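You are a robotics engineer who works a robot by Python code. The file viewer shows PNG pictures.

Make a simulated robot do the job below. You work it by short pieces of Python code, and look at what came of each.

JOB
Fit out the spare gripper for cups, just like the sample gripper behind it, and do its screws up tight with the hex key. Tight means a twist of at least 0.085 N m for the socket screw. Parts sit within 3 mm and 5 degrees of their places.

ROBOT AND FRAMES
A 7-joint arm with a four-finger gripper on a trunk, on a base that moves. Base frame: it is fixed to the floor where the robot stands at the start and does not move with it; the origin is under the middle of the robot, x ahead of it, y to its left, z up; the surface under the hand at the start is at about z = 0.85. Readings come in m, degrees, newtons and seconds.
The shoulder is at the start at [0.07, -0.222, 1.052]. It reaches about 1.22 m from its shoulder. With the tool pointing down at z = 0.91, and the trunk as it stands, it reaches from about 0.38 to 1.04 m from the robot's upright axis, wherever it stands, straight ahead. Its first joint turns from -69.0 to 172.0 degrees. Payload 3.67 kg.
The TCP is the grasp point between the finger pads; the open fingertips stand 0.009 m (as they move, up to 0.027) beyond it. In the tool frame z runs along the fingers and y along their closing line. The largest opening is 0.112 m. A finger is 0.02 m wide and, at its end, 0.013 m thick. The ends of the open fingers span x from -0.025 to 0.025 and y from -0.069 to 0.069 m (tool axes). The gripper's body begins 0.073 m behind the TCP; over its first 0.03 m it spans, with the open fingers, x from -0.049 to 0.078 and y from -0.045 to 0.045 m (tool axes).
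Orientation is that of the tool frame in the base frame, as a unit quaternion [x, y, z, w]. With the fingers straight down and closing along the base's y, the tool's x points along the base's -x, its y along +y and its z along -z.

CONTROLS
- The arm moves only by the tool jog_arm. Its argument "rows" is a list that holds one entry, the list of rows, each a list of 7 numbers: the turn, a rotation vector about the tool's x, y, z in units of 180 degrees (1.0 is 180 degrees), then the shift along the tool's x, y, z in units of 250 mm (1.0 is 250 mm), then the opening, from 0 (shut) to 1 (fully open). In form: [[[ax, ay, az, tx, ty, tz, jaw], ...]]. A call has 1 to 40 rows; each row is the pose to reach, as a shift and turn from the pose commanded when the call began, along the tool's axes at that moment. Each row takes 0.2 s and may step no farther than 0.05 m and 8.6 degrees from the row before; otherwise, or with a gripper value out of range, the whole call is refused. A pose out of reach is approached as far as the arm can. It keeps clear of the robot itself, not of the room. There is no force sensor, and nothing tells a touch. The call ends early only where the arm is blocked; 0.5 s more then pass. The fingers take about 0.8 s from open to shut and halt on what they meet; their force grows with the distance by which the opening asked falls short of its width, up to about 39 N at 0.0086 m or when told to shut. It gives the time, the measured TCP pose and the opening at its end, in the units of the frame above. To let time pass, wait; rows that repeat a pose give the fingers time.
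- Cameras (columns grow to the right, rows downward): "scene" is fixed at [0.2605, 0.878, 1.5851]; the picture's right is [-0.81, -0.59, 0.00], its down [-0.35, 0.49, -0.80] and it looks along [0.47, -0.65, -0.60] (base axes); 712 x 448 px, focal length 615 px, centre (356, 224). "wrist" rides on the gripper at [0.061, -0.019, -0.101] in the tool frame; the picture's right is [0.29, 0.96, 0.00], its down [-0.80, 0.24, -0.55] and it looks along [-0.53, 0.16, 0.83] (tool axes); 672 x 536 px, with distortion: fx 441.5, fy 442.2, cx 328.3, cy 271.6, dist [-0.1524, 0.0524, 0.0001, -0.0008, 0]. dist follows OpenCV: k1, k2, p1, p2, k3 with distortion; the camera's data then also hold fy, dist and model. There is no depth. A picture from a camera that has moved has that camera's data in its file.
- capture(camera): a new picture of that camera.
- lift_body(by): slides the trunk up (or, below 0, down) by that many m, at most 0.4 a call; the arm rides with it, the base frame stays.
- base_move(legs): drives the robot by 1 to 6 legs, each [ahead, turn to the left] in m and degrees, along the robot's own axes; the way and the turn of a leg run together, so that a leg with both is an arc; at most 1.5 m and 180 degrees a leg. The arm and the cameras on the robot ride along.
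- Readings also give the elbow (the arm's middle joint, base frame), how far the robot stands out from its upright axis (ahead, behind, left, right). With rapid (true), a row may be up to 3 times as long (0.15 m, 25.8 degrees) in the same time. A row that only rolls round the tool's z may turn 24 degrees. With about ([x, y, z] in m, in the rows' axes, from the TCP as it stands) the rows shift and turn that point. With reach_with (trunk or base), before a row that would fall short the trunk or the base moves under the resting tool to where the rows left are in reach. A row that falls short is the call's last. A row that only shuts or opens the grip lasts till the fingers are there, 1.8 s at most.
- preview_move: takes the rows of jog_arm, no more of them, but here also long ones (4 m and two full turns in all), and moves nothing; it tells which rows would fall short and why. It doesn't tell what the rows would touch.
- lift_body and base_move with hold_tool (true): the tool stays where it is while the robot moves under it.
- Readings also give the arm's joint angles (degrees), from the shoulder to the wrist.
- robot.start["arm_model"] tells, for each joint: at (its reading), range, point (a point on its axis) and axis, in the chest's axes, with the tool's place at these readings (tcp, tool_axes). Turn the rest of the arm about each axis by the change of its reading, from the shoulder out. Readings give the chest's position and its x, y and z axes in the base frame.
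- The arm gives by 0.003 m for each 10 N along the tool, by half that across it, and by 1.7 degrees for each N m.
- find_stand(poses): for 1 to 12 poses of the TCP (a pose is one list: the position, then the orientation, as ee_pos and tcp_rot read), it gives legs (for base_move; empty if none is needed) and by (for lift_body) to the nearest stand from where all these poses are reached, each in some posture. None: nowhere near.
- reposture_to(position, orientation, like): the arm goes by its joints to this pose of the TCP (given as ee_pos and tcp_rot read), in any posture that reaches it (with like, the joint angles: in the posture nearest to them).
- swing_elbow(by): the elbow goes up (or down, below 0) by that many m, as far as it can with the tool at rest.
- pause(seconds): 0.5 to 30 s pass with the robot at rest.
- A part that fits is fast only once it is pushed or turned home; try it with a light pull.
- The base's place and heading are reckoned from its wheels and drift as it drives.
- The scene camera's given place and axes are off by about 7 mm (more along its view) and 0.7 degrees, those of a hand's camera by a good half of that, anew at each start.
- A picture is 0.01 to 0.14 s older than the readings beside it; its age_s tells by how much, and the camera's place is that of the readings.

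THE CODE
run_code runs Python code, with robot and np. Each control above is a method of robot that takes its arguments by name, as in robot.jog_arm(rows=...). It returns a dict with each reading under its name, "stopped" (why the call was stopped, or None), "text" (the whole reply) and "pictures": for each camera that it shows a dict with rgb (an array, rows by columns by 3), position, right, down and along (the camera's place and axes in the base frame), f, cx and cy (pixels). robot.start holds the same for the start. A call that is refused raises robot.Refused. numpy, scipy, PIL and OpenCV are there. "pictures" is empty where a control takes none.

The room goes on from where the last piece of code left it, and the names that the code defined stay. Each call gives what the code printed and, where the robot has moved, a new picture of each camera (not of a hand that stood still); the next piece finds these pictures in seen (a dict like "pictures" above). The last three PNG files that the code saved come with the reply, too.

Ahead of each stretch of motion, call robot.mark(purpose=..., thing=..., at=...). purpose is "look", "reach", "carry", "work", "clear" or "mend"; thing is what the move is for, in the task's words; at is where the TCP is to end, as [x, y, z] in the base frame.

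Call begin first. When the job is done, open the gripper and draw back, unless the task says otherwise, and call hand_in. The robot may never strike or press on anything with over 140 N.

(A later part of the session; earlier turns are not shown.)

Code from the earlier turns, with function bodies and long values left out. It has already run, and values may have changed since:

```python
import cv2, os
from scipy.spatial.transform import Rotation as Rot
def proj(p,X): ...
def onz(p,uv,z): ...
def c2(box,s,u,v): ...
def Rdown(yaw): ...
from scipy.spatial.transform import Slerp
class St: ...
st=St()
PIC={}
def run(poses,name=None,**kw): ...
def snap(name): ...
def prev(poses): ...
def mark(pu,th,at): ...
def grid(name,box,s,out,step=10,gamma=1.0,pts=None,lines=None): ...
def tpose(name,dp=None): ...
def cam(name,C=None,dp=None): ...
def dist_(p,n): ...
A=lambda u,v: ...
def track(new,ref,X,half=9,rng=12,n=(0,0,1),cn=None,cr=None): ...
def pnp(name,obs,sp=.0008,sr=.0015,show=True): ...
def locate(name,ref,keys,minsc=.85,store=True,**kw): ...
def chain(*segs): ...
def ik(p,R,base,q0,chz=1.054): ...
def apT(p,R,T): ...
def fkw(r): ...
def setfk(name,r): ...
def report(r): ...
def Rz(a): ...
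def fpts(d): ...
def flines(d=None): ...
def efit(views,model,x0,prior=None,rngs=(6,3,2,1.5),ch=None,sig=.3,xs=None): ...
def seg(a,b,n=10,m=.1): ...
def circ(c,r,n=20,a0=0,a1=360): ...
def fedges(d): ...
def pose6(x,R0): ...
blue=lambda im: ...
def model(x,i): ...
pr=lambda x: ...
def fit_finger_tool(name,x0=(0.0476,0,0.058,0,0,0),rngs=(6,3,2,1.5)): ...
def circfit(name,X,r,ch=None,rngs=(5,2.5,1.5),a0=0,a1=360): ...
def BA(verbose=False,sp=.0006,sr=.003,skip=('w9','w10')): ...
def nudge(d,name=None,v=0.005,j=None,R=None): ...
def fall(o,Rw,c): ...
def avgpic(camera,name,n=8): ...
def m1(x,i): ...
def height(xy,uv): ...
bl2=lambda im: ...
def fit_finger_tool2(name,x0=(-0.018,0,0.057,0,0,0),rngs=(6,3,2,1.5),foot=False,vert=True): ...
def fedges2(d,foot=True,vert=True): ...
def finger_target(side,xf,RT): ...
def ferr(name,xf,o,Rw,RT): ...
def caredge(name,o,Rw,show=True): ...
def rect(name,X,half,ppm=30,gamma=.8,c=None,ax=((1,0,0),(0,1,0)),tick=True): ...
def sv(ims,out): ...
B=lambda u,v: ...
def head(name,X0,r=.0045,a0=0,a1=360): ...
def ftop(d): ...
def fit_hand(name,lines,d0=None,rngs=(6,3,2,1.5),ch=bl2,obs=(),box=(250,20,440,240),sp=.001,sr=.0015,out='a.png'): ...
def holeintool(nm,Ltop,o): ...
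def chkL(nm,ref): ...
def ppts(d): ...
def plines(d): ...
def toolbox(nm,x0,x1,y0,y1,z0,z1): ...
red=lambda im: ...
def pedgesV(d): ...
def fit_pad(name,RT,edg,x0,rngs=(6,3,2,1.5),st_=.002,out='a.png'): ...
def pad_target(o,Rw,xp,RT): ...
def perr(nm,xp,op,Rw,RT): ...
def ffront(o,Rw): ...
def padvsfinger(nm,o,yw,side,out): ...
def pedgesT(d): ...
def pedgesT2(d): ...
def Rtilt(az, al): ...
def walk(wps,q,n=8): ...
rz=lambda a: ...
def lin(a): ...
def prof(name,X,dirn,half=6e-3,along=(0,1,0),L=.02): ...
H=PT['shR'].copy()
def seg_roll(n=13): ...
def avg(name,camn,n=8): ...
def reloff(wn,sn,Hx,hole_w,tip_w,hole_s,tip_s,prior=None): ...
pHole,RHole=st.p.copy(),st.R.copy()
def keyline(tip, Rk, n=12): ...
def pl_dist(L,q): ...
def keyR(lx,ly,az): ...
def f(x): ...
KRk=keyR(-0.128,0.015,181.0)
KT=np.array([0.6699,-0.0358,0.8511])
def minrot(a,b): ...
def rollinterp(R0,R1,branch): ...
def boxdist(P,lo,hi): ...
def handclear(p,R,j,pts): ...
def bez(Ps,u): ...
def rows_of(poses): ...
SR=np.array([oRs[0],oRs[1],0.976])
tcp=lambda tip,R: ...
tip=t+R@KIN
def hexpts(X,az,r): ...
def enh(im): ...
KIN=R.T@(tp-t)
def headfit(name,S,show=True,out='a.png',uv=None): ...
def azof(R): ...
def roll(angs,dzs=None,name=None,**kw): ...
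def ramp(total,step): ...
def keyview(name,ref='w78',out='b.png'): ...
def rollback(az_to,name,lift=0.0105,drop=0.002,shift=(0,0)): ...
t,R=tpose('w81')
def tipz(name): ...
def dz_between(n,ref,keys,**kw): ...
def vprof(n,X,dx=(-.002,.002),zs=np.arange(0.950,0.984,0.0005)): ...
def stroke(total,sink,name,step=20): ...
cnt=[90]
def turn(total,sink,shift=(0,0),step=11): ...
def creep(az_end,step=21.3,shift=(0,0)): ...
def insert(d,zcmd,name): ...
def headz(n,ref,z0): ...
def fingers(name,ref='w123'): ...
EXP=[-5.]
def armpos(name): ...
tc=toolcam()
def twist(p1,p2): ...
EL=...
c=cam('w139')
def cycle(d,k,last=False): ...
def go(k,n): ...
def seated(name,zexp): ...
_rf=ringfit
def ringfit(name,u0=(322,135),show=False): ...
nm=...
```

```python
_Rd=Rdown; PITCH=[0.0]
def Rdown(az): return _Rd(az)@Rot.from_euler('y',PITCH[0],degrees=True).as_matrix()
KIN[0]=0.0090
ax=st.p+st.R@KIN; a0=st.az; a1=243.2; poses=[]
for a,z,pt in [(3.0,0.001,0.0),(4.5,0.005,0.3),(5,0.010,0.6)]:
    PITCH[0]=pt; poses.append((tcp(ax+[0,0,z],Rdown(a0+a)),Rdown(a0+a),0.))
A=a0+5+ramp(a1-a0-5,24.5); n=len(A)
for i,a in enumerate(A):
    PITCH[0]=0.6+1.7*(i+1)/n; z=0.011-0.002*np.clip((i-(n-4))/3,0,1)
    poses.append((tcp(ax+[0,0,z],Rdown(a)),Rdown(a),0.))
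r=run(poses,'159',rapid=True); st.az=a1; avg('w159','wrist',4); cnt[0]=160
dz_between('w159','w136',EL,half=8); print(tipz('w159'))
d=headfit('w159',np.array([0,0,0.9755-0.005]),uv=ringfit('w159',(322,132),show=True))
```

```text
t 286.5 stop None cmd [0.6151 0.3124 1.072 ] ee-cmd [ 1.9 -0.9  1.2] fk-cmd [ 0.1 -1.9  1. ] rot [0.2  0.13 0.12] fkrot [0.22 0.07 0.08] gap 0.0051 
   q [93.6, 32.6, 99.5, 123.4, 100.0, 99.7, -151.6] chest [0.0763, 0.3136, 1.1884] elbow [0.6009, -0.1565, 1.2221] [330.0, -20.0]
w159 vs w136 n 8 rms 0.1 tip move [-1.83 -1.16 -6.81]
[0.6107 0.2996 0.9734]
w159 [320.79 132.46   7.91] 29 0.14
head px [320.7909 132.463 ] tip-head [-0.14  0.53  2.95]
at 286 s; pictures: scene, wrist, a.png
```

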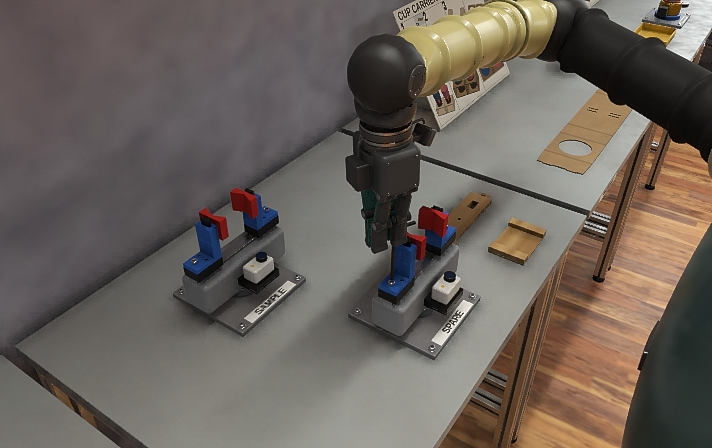

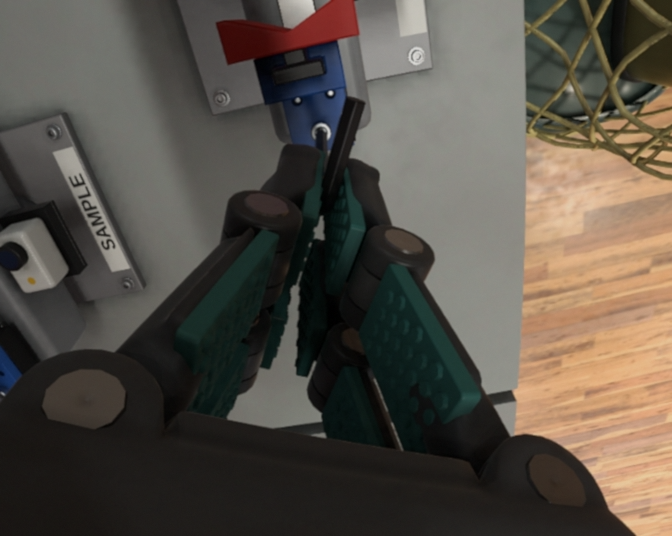

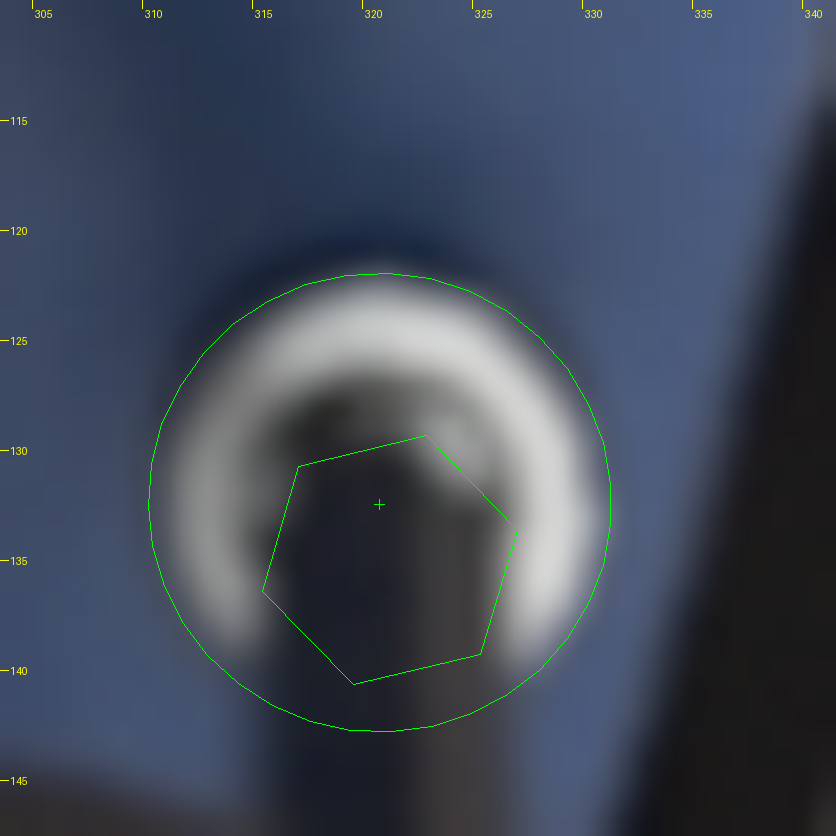

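```python
def seated(name,zexp):
    u=ringfit(name,(321.3,136.3)); z=tipz(name)[2]
    ok=abs(u[0]-321.3)<1.2 and 134.5<u[1]<138.5 and z<zexp+0.0013
    print('seated?',ok,u.round(2),round(z,4)); return ok
nm=cycle([-0.0001,0.0005],6,last=True)
if nm:
    EXP[0]=0.5; base_ap=armpos(nm).mean(); REF=nm; print('base',base_ap)
    st.j=0.0285; EXP[0]=-6
    r,lag,nm=turn(58,0.0002,step=8.4); print('twist px',lag+.4-base_ap,fingers(nm,REF)); EXP[0]=lag-5
    for a in (26,16,10):
        if r['finger_gap']>0.0072 or r['stopped']: break
        r,lag,nm=turn(a,0.00005,step=8.4); print('twist px',lag+.4-base_ap,fingers(nm,REF)); EXP[0]=lag-4
    keyview(nm,REF)
```

```text
t 287.3 stop None cmd [0.6152 0.3119 1.063 ] ee-cmd [ 1.1 -0.6  3.9] fk-cmd [-0.1 -1.2  3. ] rot [-0.04 -0.15 -0.12] fkrot [-0.01 -0.14 -0.07] gap 0.0051 
   q [93.3, 32.6, 98.9, 123.6, 99.2, 99.4, -151.4] chest [0.0759, 0.314, 1.1886] elbow [0.6007, -0.1569, 1.221] [330.0, -20.0]
tip [0.6095 0.2992 0.9669] cmd tip [0.6093 0.3003 0.9639]
w160 vs w136 n 8 rms 0.13 tip move [ -1.95  -1.   -14.1 ]
seated? True [320.3 136.2] 0.9661
base -0.39999999999943725
163 t 289.2 az 185.2 gap 0.006 arm [-19.8  -0.6] ring [319.6 129.5] tipz 0.9666 dz 2.8 yaw lag fk/ee 0.16 0.16 j7 -96.7 None
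twist px -9.80000000000014 [-2.2  1.8]
164 t 290.5 az 159.2 gap 0.0072 arm [-28.8 -10. ] ring [324.1 130.2] tipz 0.9658 dz 2.1 yaw lag fk/ee 0.38 0.39 j7 -71.6 None
twist px -19.00000000000027 [-5.4  4. ]
165 t 291.4 az 143.2 gap 0.0081 arm [-34.4 -15.5] ring [319.4 129.8] tipz 0.966 dz 2.3 yaw lag fk/ee 0.15 0.27 j7 -55.5 None
twist px -24.55000000000035 [-7.   5.2]
at 291 s; pictures: scene, wrist, b.png
```

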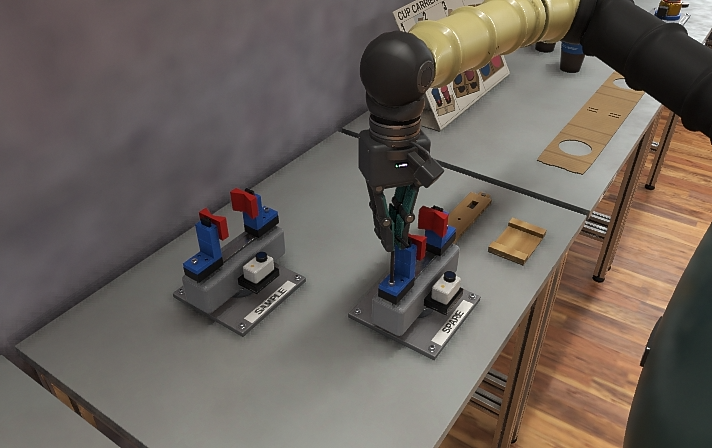

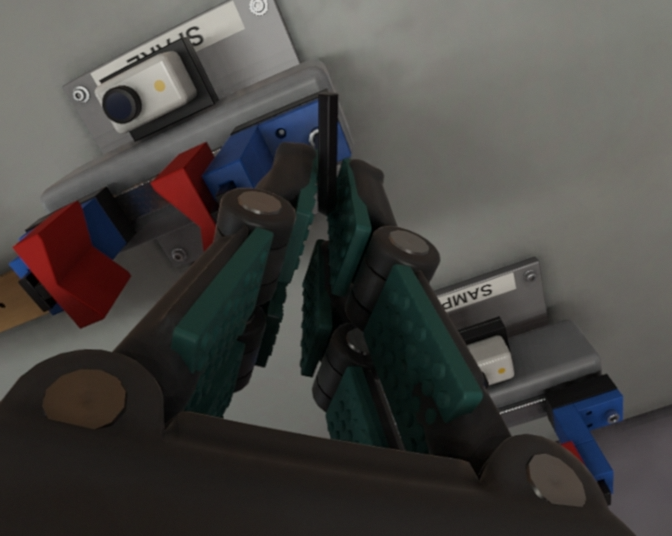

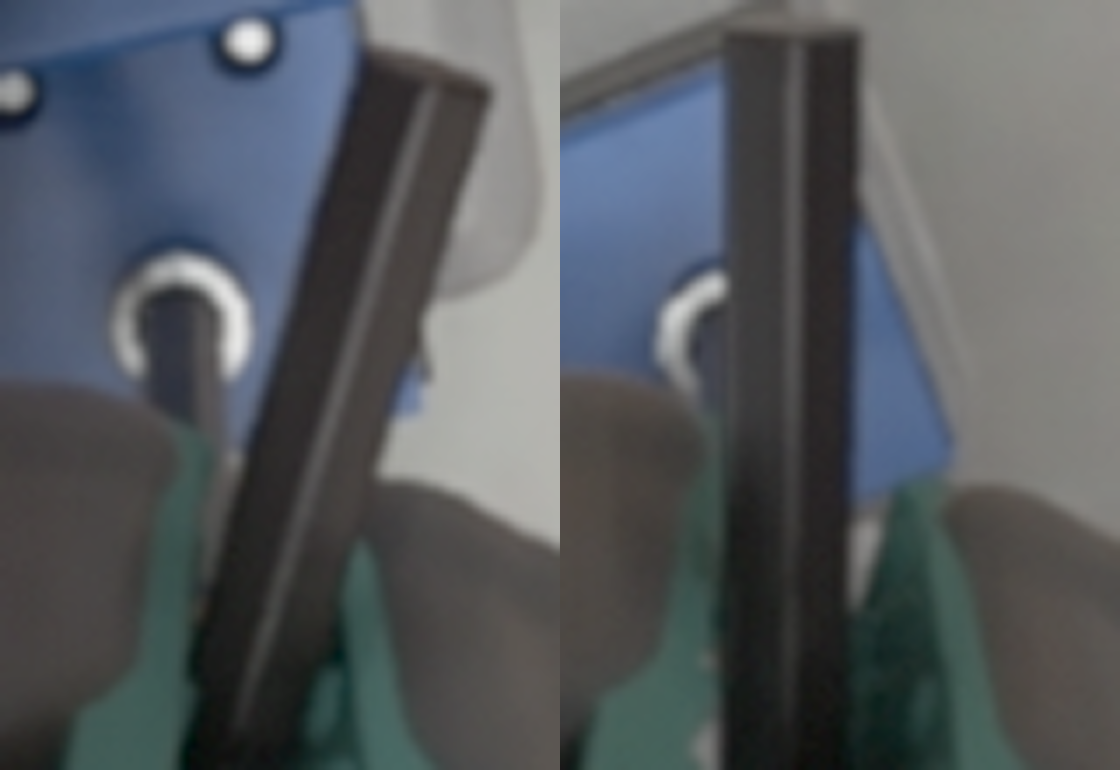

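```python
tw=twist(c2((295,90,375,200),7,790-560,700),c2((295,90,375,200),7,797-560,60))-twist(c2((295,90,375,200),7,250,680),c2((295,90,375,200),7,425,100)); print('twist',tw)
assert 10<abs(tw)<20
mark('clear','screw',st.p+[0,0,0.014])
ax=st.p+st.R@KIN; a0=st.az; b=abs(tw)+3
seq=[(b*.45,0,0.0285),(b*.9,0.0005,0.0285),(b,0.001,0.0),(b,0.0025,0.0),(b,0.007,0.0),(b,0.014,0.0)]
poses=[(tcp(ax+[0,0,z],Rdown(a0+a)),Rdown(a0+a),j) for a,z,j in seq]
r=run(poses,'166',rapid=bool(b*.45>8.5)); st.az=a0+b; avg('w166','wrist',4); cnt[0]=167
EXP[0]=0.3; print(armpos('w166'),tipz('w166')); keyview('w166','w159')
d=headfit('w166',np.array([0,0,0.9702]),uv=ringfit('w166',(321,131),show=True))
```

```text
twist -14.864776737311132
t 292.9 stop None cmd [0.6216 0.2961 1.0767] ee-cmd [ 2.4 -0.8  1.1] fk-cmd [0.6 0.5 0.4] rot [0.14 0.17 0.03] fkrot [ 0.14  0.24 -0.01] gap 0.0053 
   q [96.9, 36.0, 95.6, 123.3, 102.4, 94.2, -73.0] chest [0.0759, 0.3152, 1.1936] elbow [0.5864, -0.1831, 1.2499] [250.0, -100.0]
[-10.1   9.7] [0.6095 0.3011 0.9781]
w166 [320.13 131.01   7.96] 29 0.13
head px [320.1315 131.0111] tip-head [0.09 0.55 7.86]
at 293 s; pictures: scene, wrist, b.png, a.png
```

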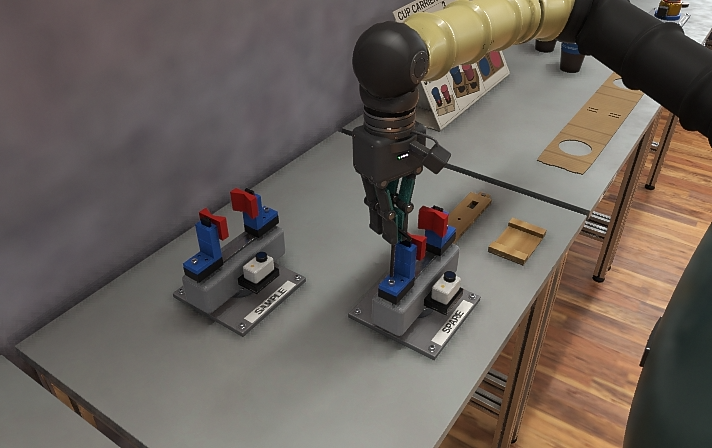

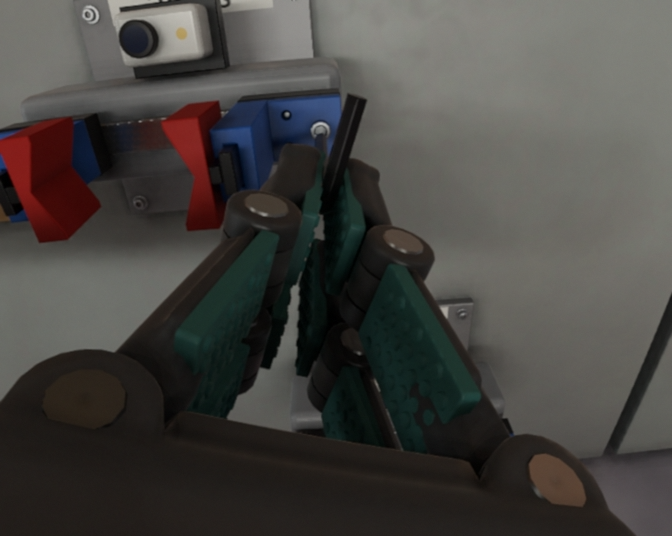

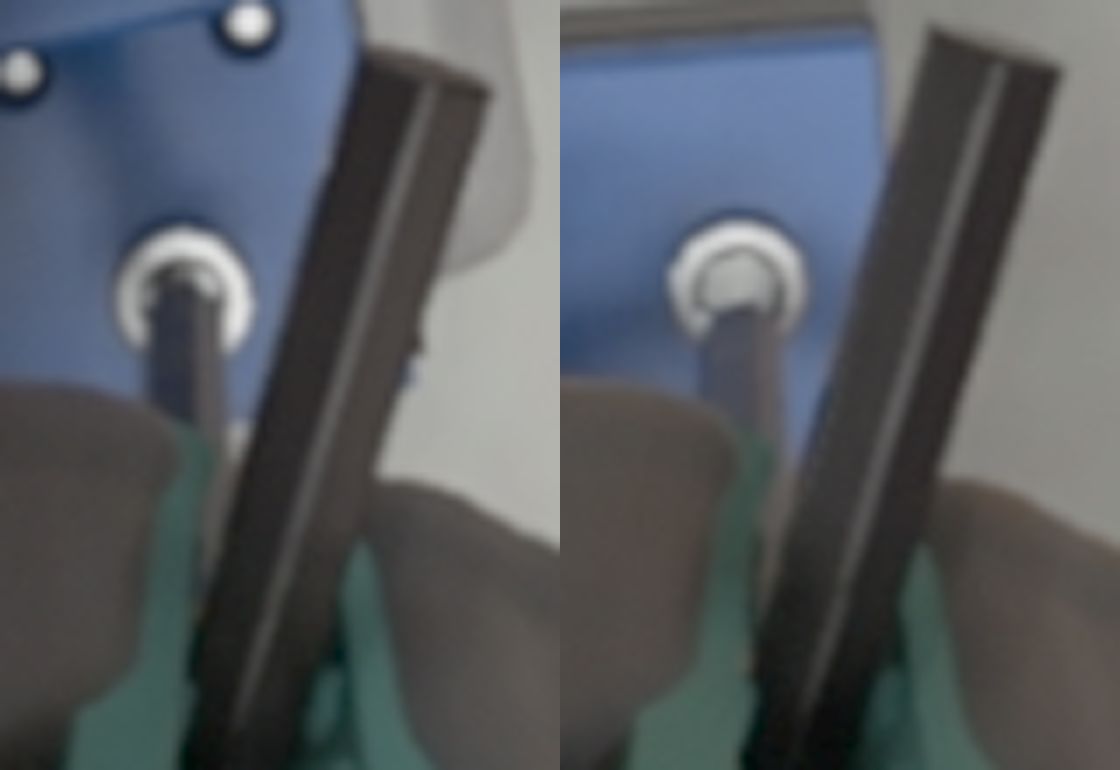

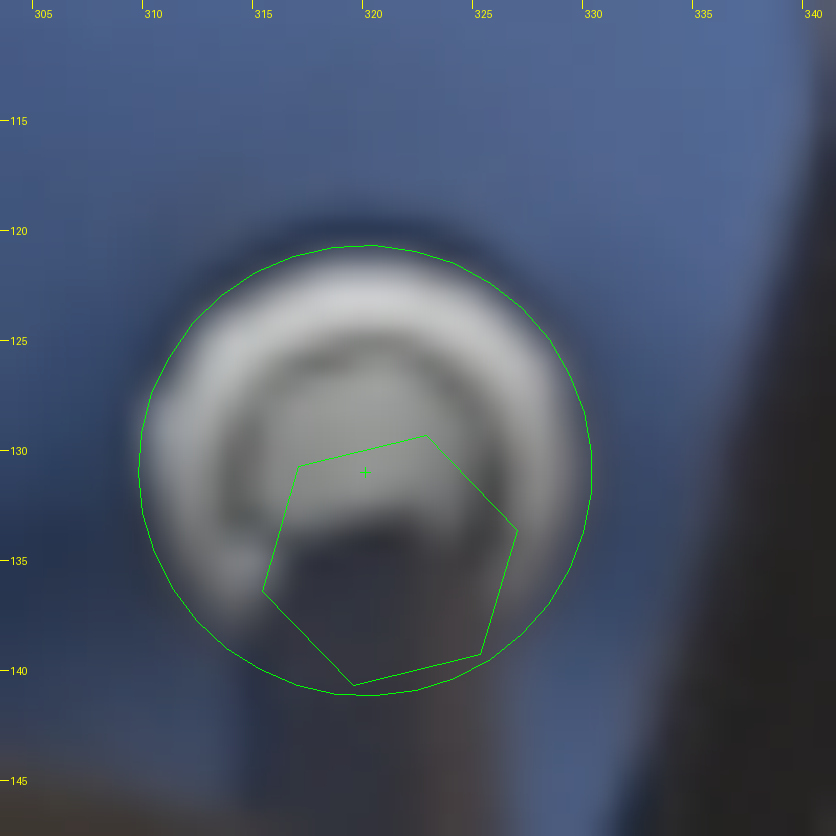

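```python
KIN=onz(tc,(320.5,138.2),0.0995); print(KIN)
ax=st.p+st.R@KIN; a0=st.az; a1=181.0; R0=st.R.copy(); PITCH[0]=3.6; R1=Rdown(a1)
end=H+np.array([-0.001,0.0005,0.0035])
mark('carry','hex key',tcp(H-[0,0,0.009],R1))
ctrl=[ax,ax+[0.005,0.005,0.035],np.array([0.70,0.31,1.01]),np.array([0.70,0.15,1.0]),np.array([0.675,-0.02,1.0]),end+[0,0,0.08],end]
fine=np.array([bez(ctrl,u) for u in np.linspace(0,1,400)]); L=np.r_[0,np.cumsum(np.linalg.norm(np.diff(fine,axis=0),axis=1))]
n=18; w=np.ones(n); w[0]=.35; w[1]=.7; w[-1]=.25; w[-2]=.6; us=np.cumsum(w)/w.sum()
tips=np.array([[np.interp(u*L[-1],L,fine[:,k]) for k in range(3)] for u in us]); print(tips.round(3).tolist())
sl=Slerp([0,1],Rot.from_matrix([R0,R1]))
poses=[(tcp(tp,sl(min(u,1)).as_matrix()),sl(min(u,1)).as_matrix(),0.) for tp,u in zip(tips,us)]
obst=[((0.588,0.158,0.95),(0.637,0.277,1.028)),((0.58,0.10,0.85),(0.645,0.335,0.972))]
print('clear',[round(boxdist(fine[5:],*b),4) for b in obst])
assert boxdist(fine,*obst[0])>0.018
prev(poses)
r=run(poses,'167'); st.az=a1; avg('w167','wrist',4); cnt[0]=168
c=cam('w75'); ES=['nailL',onz(c,(415.4,163.7),.8606)]+[onz(c,u,z) for u,z in [((83,68),.8565),((164,77),.8606),((224,93),.8606),((107,19),.8606),((484,129),.8606),((443,217),.8606),((630,272),.8636)]]
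H75=onz(c,(322.3,136.3),.8606); print(H75)
dz_between('w167','w75',ES,half=8)
c=cam('w167'); t,R=tpose('w167'); tip=t+R@KIN; print('tip-hole',((tip-H75)*1e3).round(2))
grid('w167',(304,115,342,153),22,'a.png',step=5,gamma=.7,lines=[proj(c,hexpts(tip,181,.0028)),proj(c,circ(H75,.0032,36))])
grid('w75',(304,115,342,153),22,'b.png',step=5,gamma=.7,lines=[proj(cam('w75'),circ(H75,.0032,36))])
```

```text
[0.0074 0.0001 0.0995]
[[0.615, 0.301, 0.986], [0.63, 0.297, 0.997], [0.65, 0.278, 1.003], [0.663, 0.253, 1.004], [0.671, 0.226, 1.003], [0.676, 0.198, 1.001], [0.68, 0.171, 0.999], [0.681, 0.143, 0.996], [0.682, 0.115, 0.991], [0.681, 0.087, 0.986], [0.68, 0.06, 0.979], [0.678, 0.033, 0.97], [0.675, 0.008, 0.957], [0.672, -0.013, 0.939], [0.67, -0.028, 0.915], [0.668, -0.034, 0.888], [0.668, -0.035, 0.871], [0.668, -0.035, 0.864]]
clear [np.float64(0.0109), np.float64(0.0081)]
Traceback (most recent call last):
  File "code164", line 13, in <module>
    assert boxdist(fine,*obst[0])>0.018
           ^^^^^^^^^^^^^^^^^^^^^^^^^^^^
AssertionError
at 293 s; pictures: none, as the robot has not moved
```

```python
ctrl=[ax,ax+[0.02,0.02,0.04],np.array([0.74,0.34,1.01]),np.array([0.69,0.15,1.0]),np.array([0.675,-0.02,1.0]),end+[0,0,0.08],end]
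fine=np.array([bez(ctrl,u) for u in np.linspace(0,1,400)]); L=np.r_[0,np.cumsum(np.linalg.norm(np.diff(fine,axis=0),axis=1))]
tips=np.array([[np.interp(u*L[-1],L,fine[:,k]) for k in range(3)] for u in us]); print(tips.round(3).tolist())
poses=[(tcp(tp,sl(min(u,1)).as_matrix()),sl(min(u,1)).as_matrix(),0.) for tp,u in zip(tips,us)]
print('clear',[round(boxdist(fine[5:],*b),4) for b in obst])
assert boxdist(fine,*obst[0])>0.018
prev(poses)
r=run(poses,'167'); st.az=a1; avg('w167','wrist',4); cnt[0]=168
c=cam('w75'); ES=['nailL',onz(c,(415.4,163.7),.8606)]+[onz(c,u,z) for u,z in [((83,68),.8565),((164,77),.8606),((224,93),.8606),((107,19),.8606),((484,129),.8606),((443,217),.8606),((630,272),.8636)]]
H75=onz(c,(322.3,136.3),.8606); print(H75)
dz_between('w167','w75',ES,half=8)
c=cam('w167'); t,R=tpose('w167'); tip=t+R@KIN; print('tip-hole',((tip-H75)*1e3).round(2))
grid('w167',(304,115,342,153),22,'a.png',step=5,gamma=.7,lines=[proj(c,hexpts(tip,181,.0028)),proj(c,circ(H75,.0032,36))])
grid('w75',(304,115,342,153),22,'b.png',step=5,gamma=.7,lines=[proj(cam('w75'),circ(H75,.0032,36))])
```

```text
[[0.617, 0.304, 0.985], [0.634, 0.308, 0.996], [0.66, 0.298, 1.004], [0.676, 0.274, 1.005], [0.684, 0.245, 1.004], [0.688, 0.216, 1.003], [0.689, 0.186, 1.0], [0.689, 0.157, 0.997], [0.688, 0.127, 0.993], [0.686, 0.098, 0.987], [0.683, 0.069, 0.981], [0.68, 0.041, 0.972], [0.676, 0.014, 0.96], [0.673, -0.01, 0.942], [0.67, -0.027, 0.918], [0.668, -0.034, 0.889], [0.668, -0.035, 0.872], [0.668, -0.035, 0.864]]
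clear [np.float64(0.0244), np.float64(0.0085)]
every row is in reach
t 296.9 stop None cmd [ 0.6817 -0.035   0.9629] ee-cmd [ 1.8 -1.  -0.1] fk-cmd [ 1.3 -0.8  1. ] rot [ 0.18  0.23 -0.1 ] fkrot [ 0.08  0.18 -0.1 ] gap 0.0053 
   q [89.8, 69.0, 90.1, 119.0, 92.7, 92.4, -131.0] chest [0.077, 0.3143, 1.1864] elbow [0.3649, -0.3819, 1.1869] [300.0, -40.0]
[ 0.6704 -0.0358  0.8606]
w167 vs w75 n 7 rms 0.45 tip move [-5.33  0.25 13.28]
tip-hole [-0.41  0.28  4.3 ]
at 297 s; pictures: scene, wrist, a.png, b.png
```

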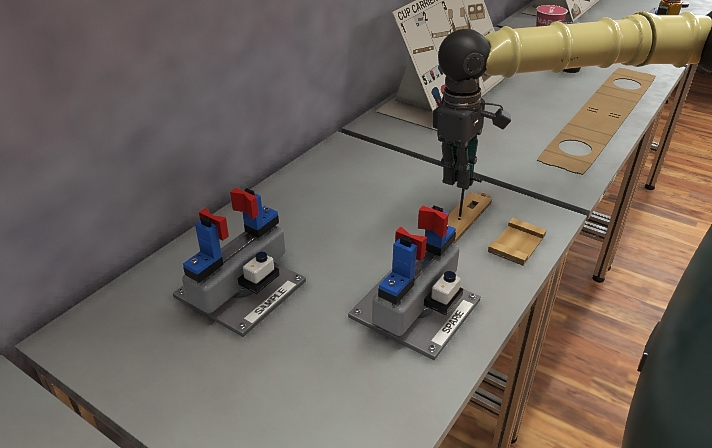

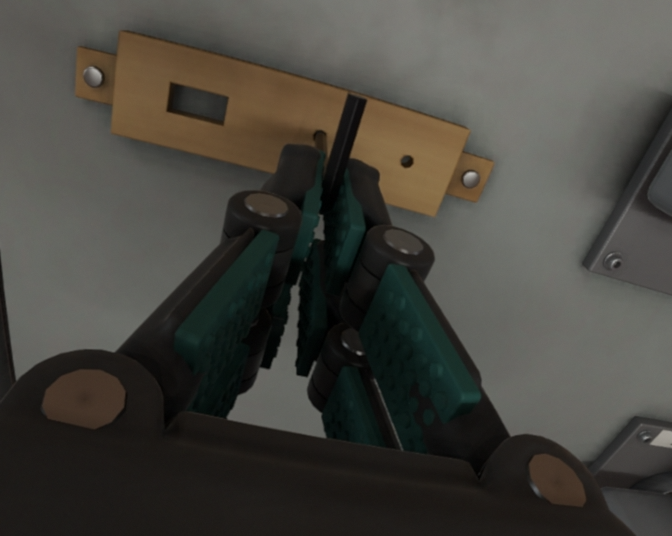

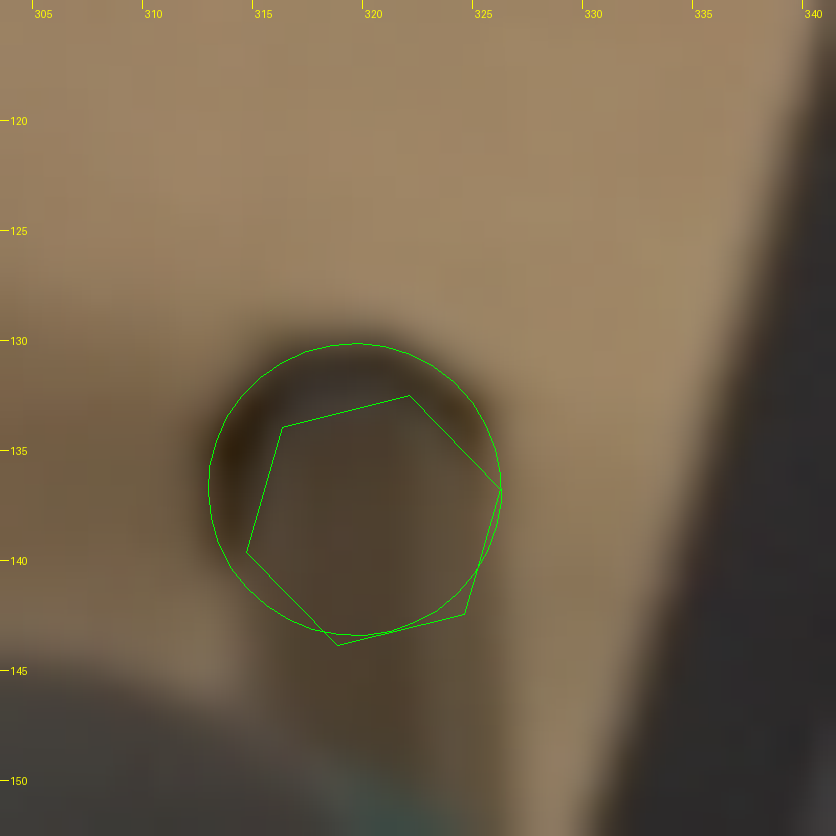

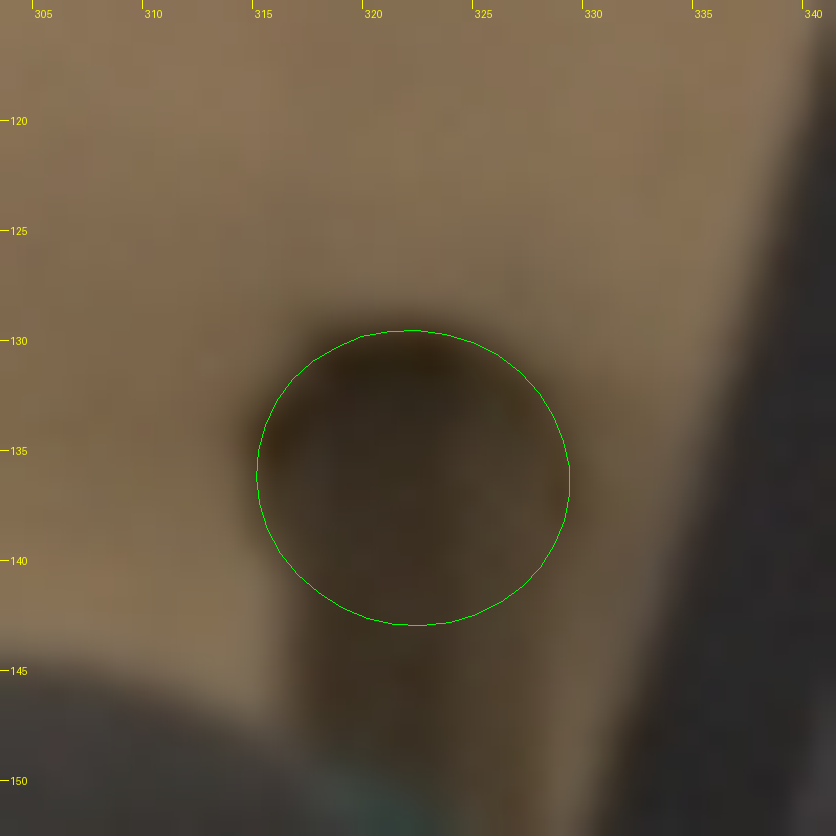

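```python
p0=st.p.copy()
poses=[(p0+np.array(x)*1e-3,st.R,0.0) for x in ([0.25,-0.25,-1.5],[0.25,-0.25,-4.0],[0.25,-0.25,-7.3])]
r=run(poses,'168'); avg('w168','wrist',4)
dz_between('w168','w167',ES,half=8)
c=cam('w168'); t,R=tpose('w168'); tip=t+R@KIN; print('tip-hole',((tip-H75)*1e3).round(2))
grid('w168',(304,115,342,153),22,'a.png',step=5,gamma=.7,lines=[proj(c,hexpts(tip,181,.0028)),proj(c,circ(H75,.0032,36))])
```

```text
t 297.9 stop None cmd [ 0.6819 -0.0352  0.9556] ee-cmd [ 2.  -0.5  1. ] fk-cmd [ 1.6 -1.   1.1] rot [ 0.18  0.23 -0.1 ] fkrot [ 0.08  0.18 -0.12] gap 0.0053 
   q [89.4, 69.0, 89.7, 118.9, 92.2, 91.8, -131.1] chest [0.0769, 0.3143, 1.1864] elbow [0.3678, -0.3821, 1.1832] [300.0, -40.0]
w168 vs w167 n 9 rms 0.1 tip move [ 0.97 -0.27 -6.97]
tip-hole [ 0.56  0.01 -2.67]
at 298 s; pictures: scene, wrist, a.png
```

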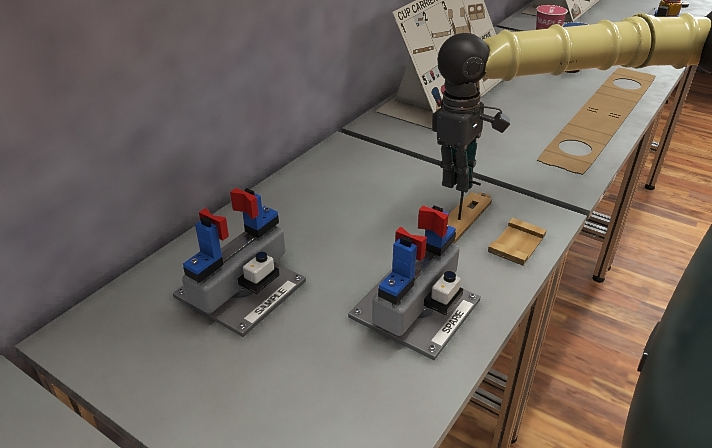

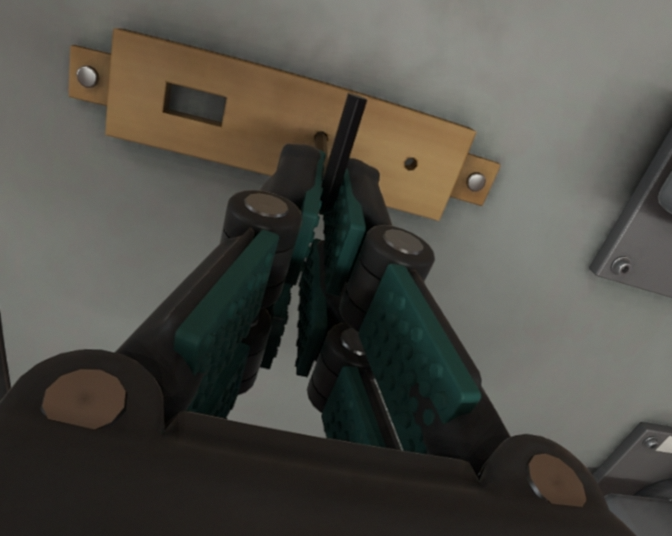

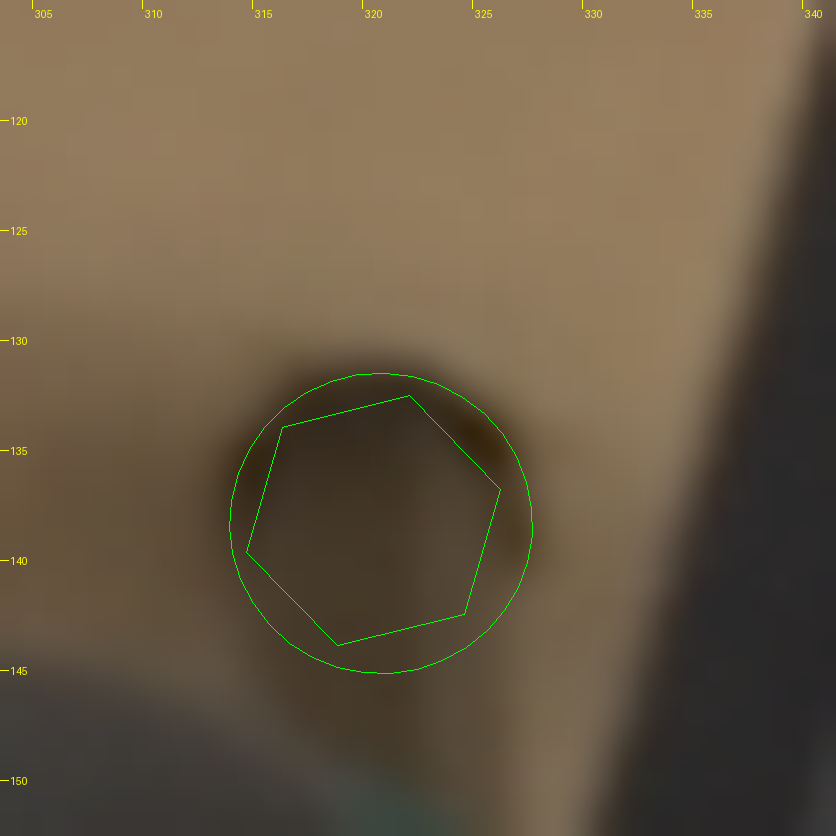

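```python
r=nudge([-0.4,0,-7.6],'169',v=0.004)
dz_between('w169','w167',ES,half=8); dep=(tipz('w169')-H75)*1e3; print('tip-hole',dep.round(2))
if dep[2]<-8.5:
    mark('clear','hex key',st.p)
    r=run([(st.p,st.R,0.28)],'170'); snap('171'); avg('w171','wrist',4); avg('s171','scene',6)
    dz_between('w171','w167',ES,half=8)
    off=H75-H
    grid('w171',(250,40,430,260),4.5,'a.png',step=20,gamma=.6,lines=[proj(cam('w171'),keyline(KT+off,KRk))])
    grid('s171',(440,160,500,230),12,'b.png',step=10,gamma=.7,lines=[proj(cam('s171'),keyline(KT,KRk))])
```

```text
t 298.7 stop None cmd [ 0.6815 -0.0352  0.948 ] ee-cmd [ 1.4 -1.2  1.5] fk-cmd [ 1.8 -1.2  3.3] rot [ 0.19 -0.11 -0.1 ] fkrot [ 0.18 -0.21 -0.14] gap 0.0053 
   q [89.1, 69.2, 89.4, 119.1, 91.6, 91.0, -131.1] chest [0.077, 0.3144, 1.1864] elbow [0.3656, -0.3811, 1.183] [300.0, -40.0]
w169 vs w167 n 9 rms 0.19 tip move [  0.41  -0.08 -13.1 ]
tip-hole [-0.   0.2 -8.8]
t 299.3 stop None cmd [ 0.6815 -0.0352  0.948 ] ee-cmd [ 0.7 -0.5  1.8] fk-cmd [ 1.2 -0.5  1.5] rot [ 0.3  -0.11 -0.11] fkrot [ 0.14 -0.01 -0.15] gap 0.0309 
   q [89.0, 69.1, 89.3, 119.1, 91.6, 91.0, -131.0] chest [0.077, 0.3144, 1.1864] elbow [0.3656, -0.3811, 1.183] [300.0, -40.0]
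w171 vs w167 n 7 rms 0.12 tip move [ -0.19   0.05 -13.82]
at 299 s; pictures: scene, wrist, a.png, b.png
```

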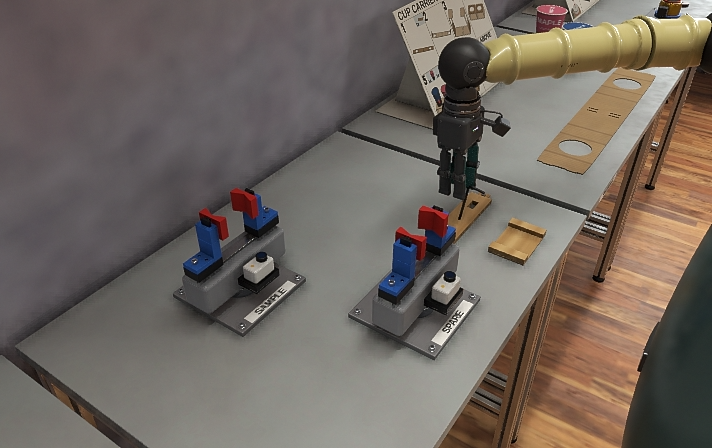

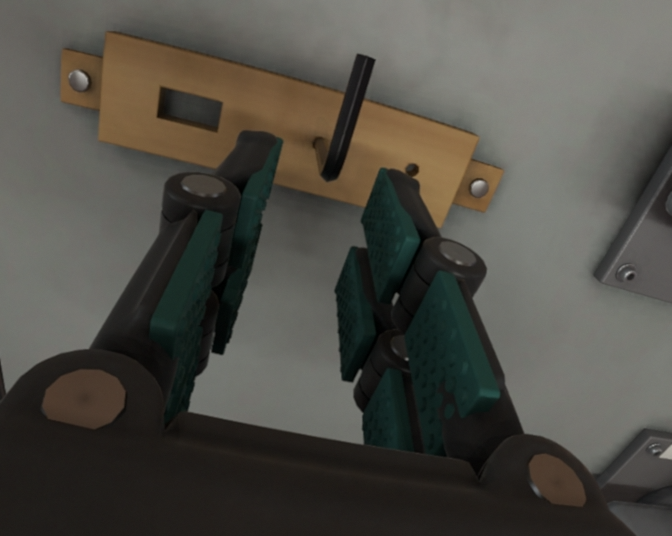

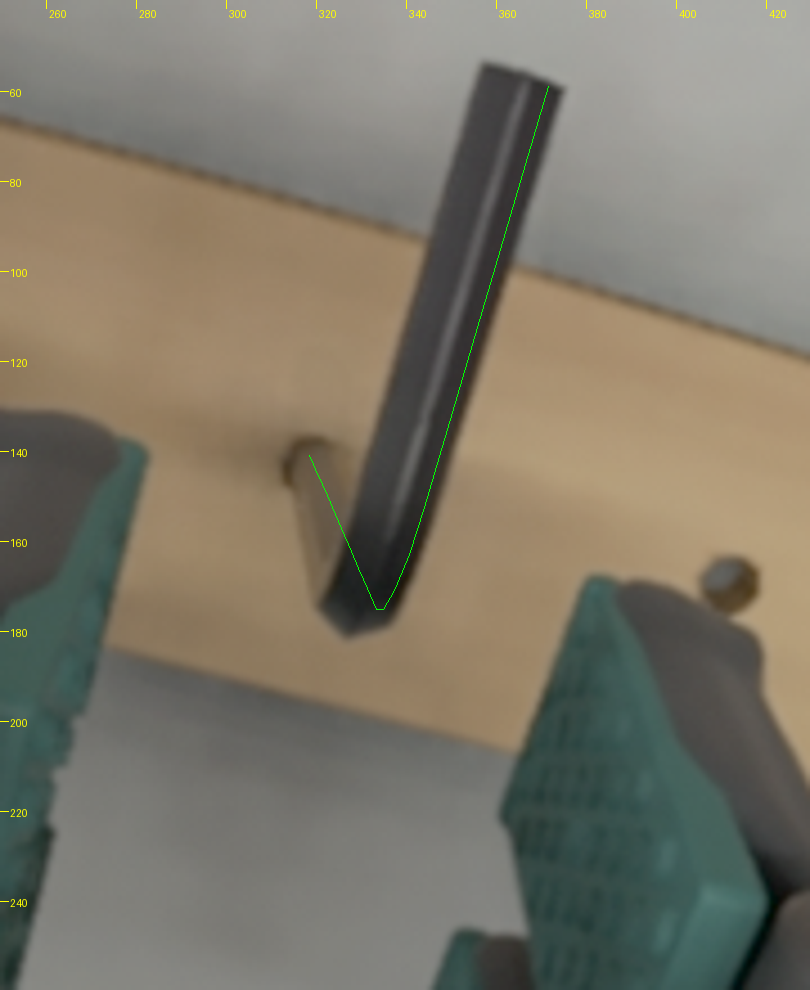

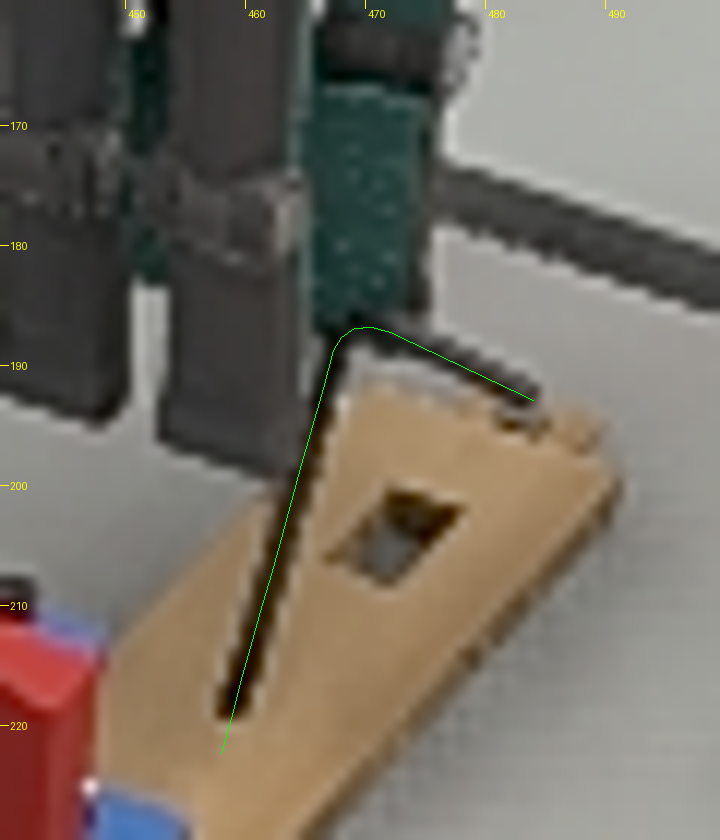

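```python
KRk=keyR(-0.128,0.0,181.0)
KP=keyline(KT,KRk,30); KP=np.r_[KP,np.linspace(KP[-2],KP[-1],8)]
Rf,phi=rollinterp(st.R,RHole,270); print(phi)
p0=st.p.copy(); up=p0+[-0.002,0,0.036]; goal=pHole+np.array([-0.001,0,0.0])
poses=[(p0+[0,0,0.008],st.R,0.28),(p0+[-0.001,0,0.024],st.R,0.28)]
n=19; w=np.ones(n); w[0]=.6; w[-1]=.3; w[-2]=.7; us=np.cumsum(w)/w.sum()
for u in us:
    ur=np.clip(u/0.88,0,1)
    poses.append((bez([up,up+[0,-0.005,0.035],goal-RHole[:,2]*0.12,goal],u),Rf(ur),0.28))
print([round(handclear(*q,KP)*1e3) for q in poses])
print([round(np.degrees(Rot.from_matrix(a[1].T@b[1]).magnitude())) for a,b in zip(poses,poses[1:])])
assert min(handclear(*q,KP) for q in poses)>0.006
prev(poses)
mark('reach','hex key',goal)
r=run(poses,'172',rapid=True); avg('w172','wrist',3)
ims=[cv2.resize((255*(PIC[n]['rgb'][100:420,220:440]/255.)**.6).astype(np.uint8),None,fx=2.6,fy=2.6,interpolation=cv2.INTER_CUBIC) for n in ('w73','w172')]
sv(ims,'a.png')
```

```text
267.9087096850598
[15, 16, 23, 25, 29, 32, 35, 36, 38, 39, 39, 38, 36, 33, 30, 26, 21, 13, 10, 10, 10]
[0, 11, 18, 18, 18, 18, 18, 18, 18, 18, 18, 18, 18, 18, 18, 18, 16, 0, 0, 0]
every row is in reach
t 304.0 stop None cmd [ 0.6677 -0.0614  0.9093] ee-cmd [ 0.6 -1.6  0.2] fk-cmd [ 0.4 -0.3  1.8] rot [ 0.2  -0.05  0.1 ] fkrot [ 0.14 -0.05  0.17] gap 0.0309 
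   q [93.5, 82.0, 73.3, 111.1, 131.0, 61.7, 100.8] chest [0.0771, 0.3143, 1.1784] elbow [0.2516, -0.4168, 1.1744] [70.0, -270.0]
at 304 s; pictures: scene, wrist, a.png
```

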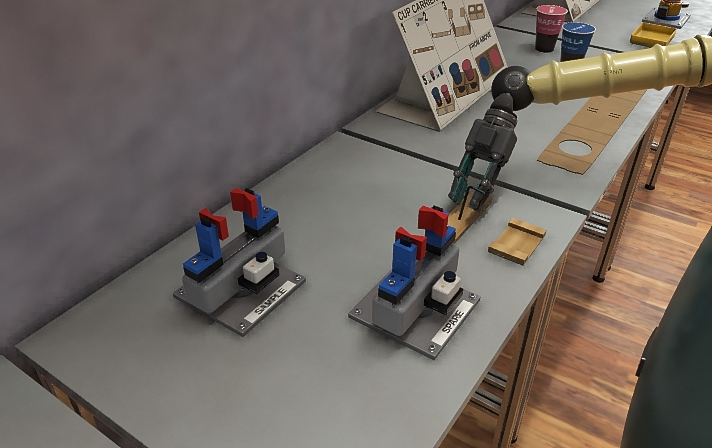

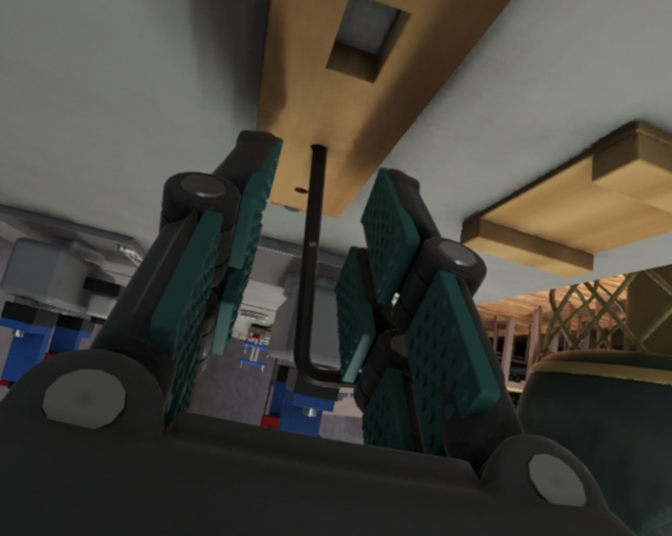

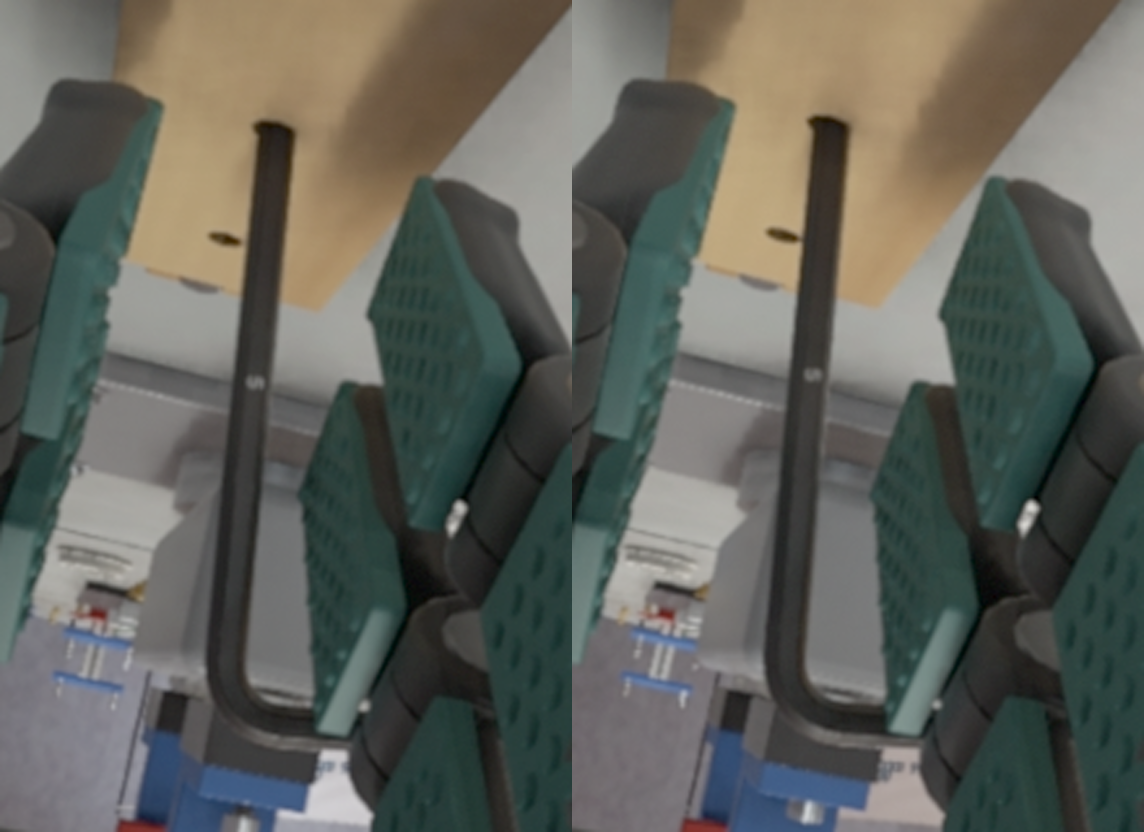

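```python
sv([rect(n,[SR[0],SR[1],0.968],0.016,ppm=14,gamma=.6,ax=((1,0,0),(0,0,1))) for n in ('w73','w172')]+[rect('w172',[0.8815,0.2727,0.968],0.016,ppm=14,gamma=.6,ax=((1,0,0),(0,0,1)))],'b.png')
p1=st.p+np.array([0.002,0,-0.0003])
r=run([(p1,st.R,0.17),(p1,st.R,0.0)],'173'); avg('w173','wrist',3)
ims=[cv2.resize((255*(PIC[n]['rgb'][100:420,220:440]/255.)**.6).astype(np.uint8),None,fx=2.6,fy=2.6,interpolation=cv2.INTER_CUBIC) for n in ('w71','w173')]
sv(ims,'a.png')
```

```text
t 304.6 stop None cmd [ 0.6697 -0.0614  0.909 ] ee-cmd [1.  0.3 0.7] fk-cmd [ 0.5 -1.3  0.3] rot [0.12 0.03 0.13] fkrot [0.2  0.09 0.09] gap 0.0063 
   q [93.4, 81.8, 73.2, 110.7, 131.2, 61.7, 100.6] chest [0.0772, 0.3143, 1.1784] elbow [0.2532, -0.4174, 1.1735] [70.0, -270.0]
at 305 s; pictures: scene, wrist, b.png, a.png
```

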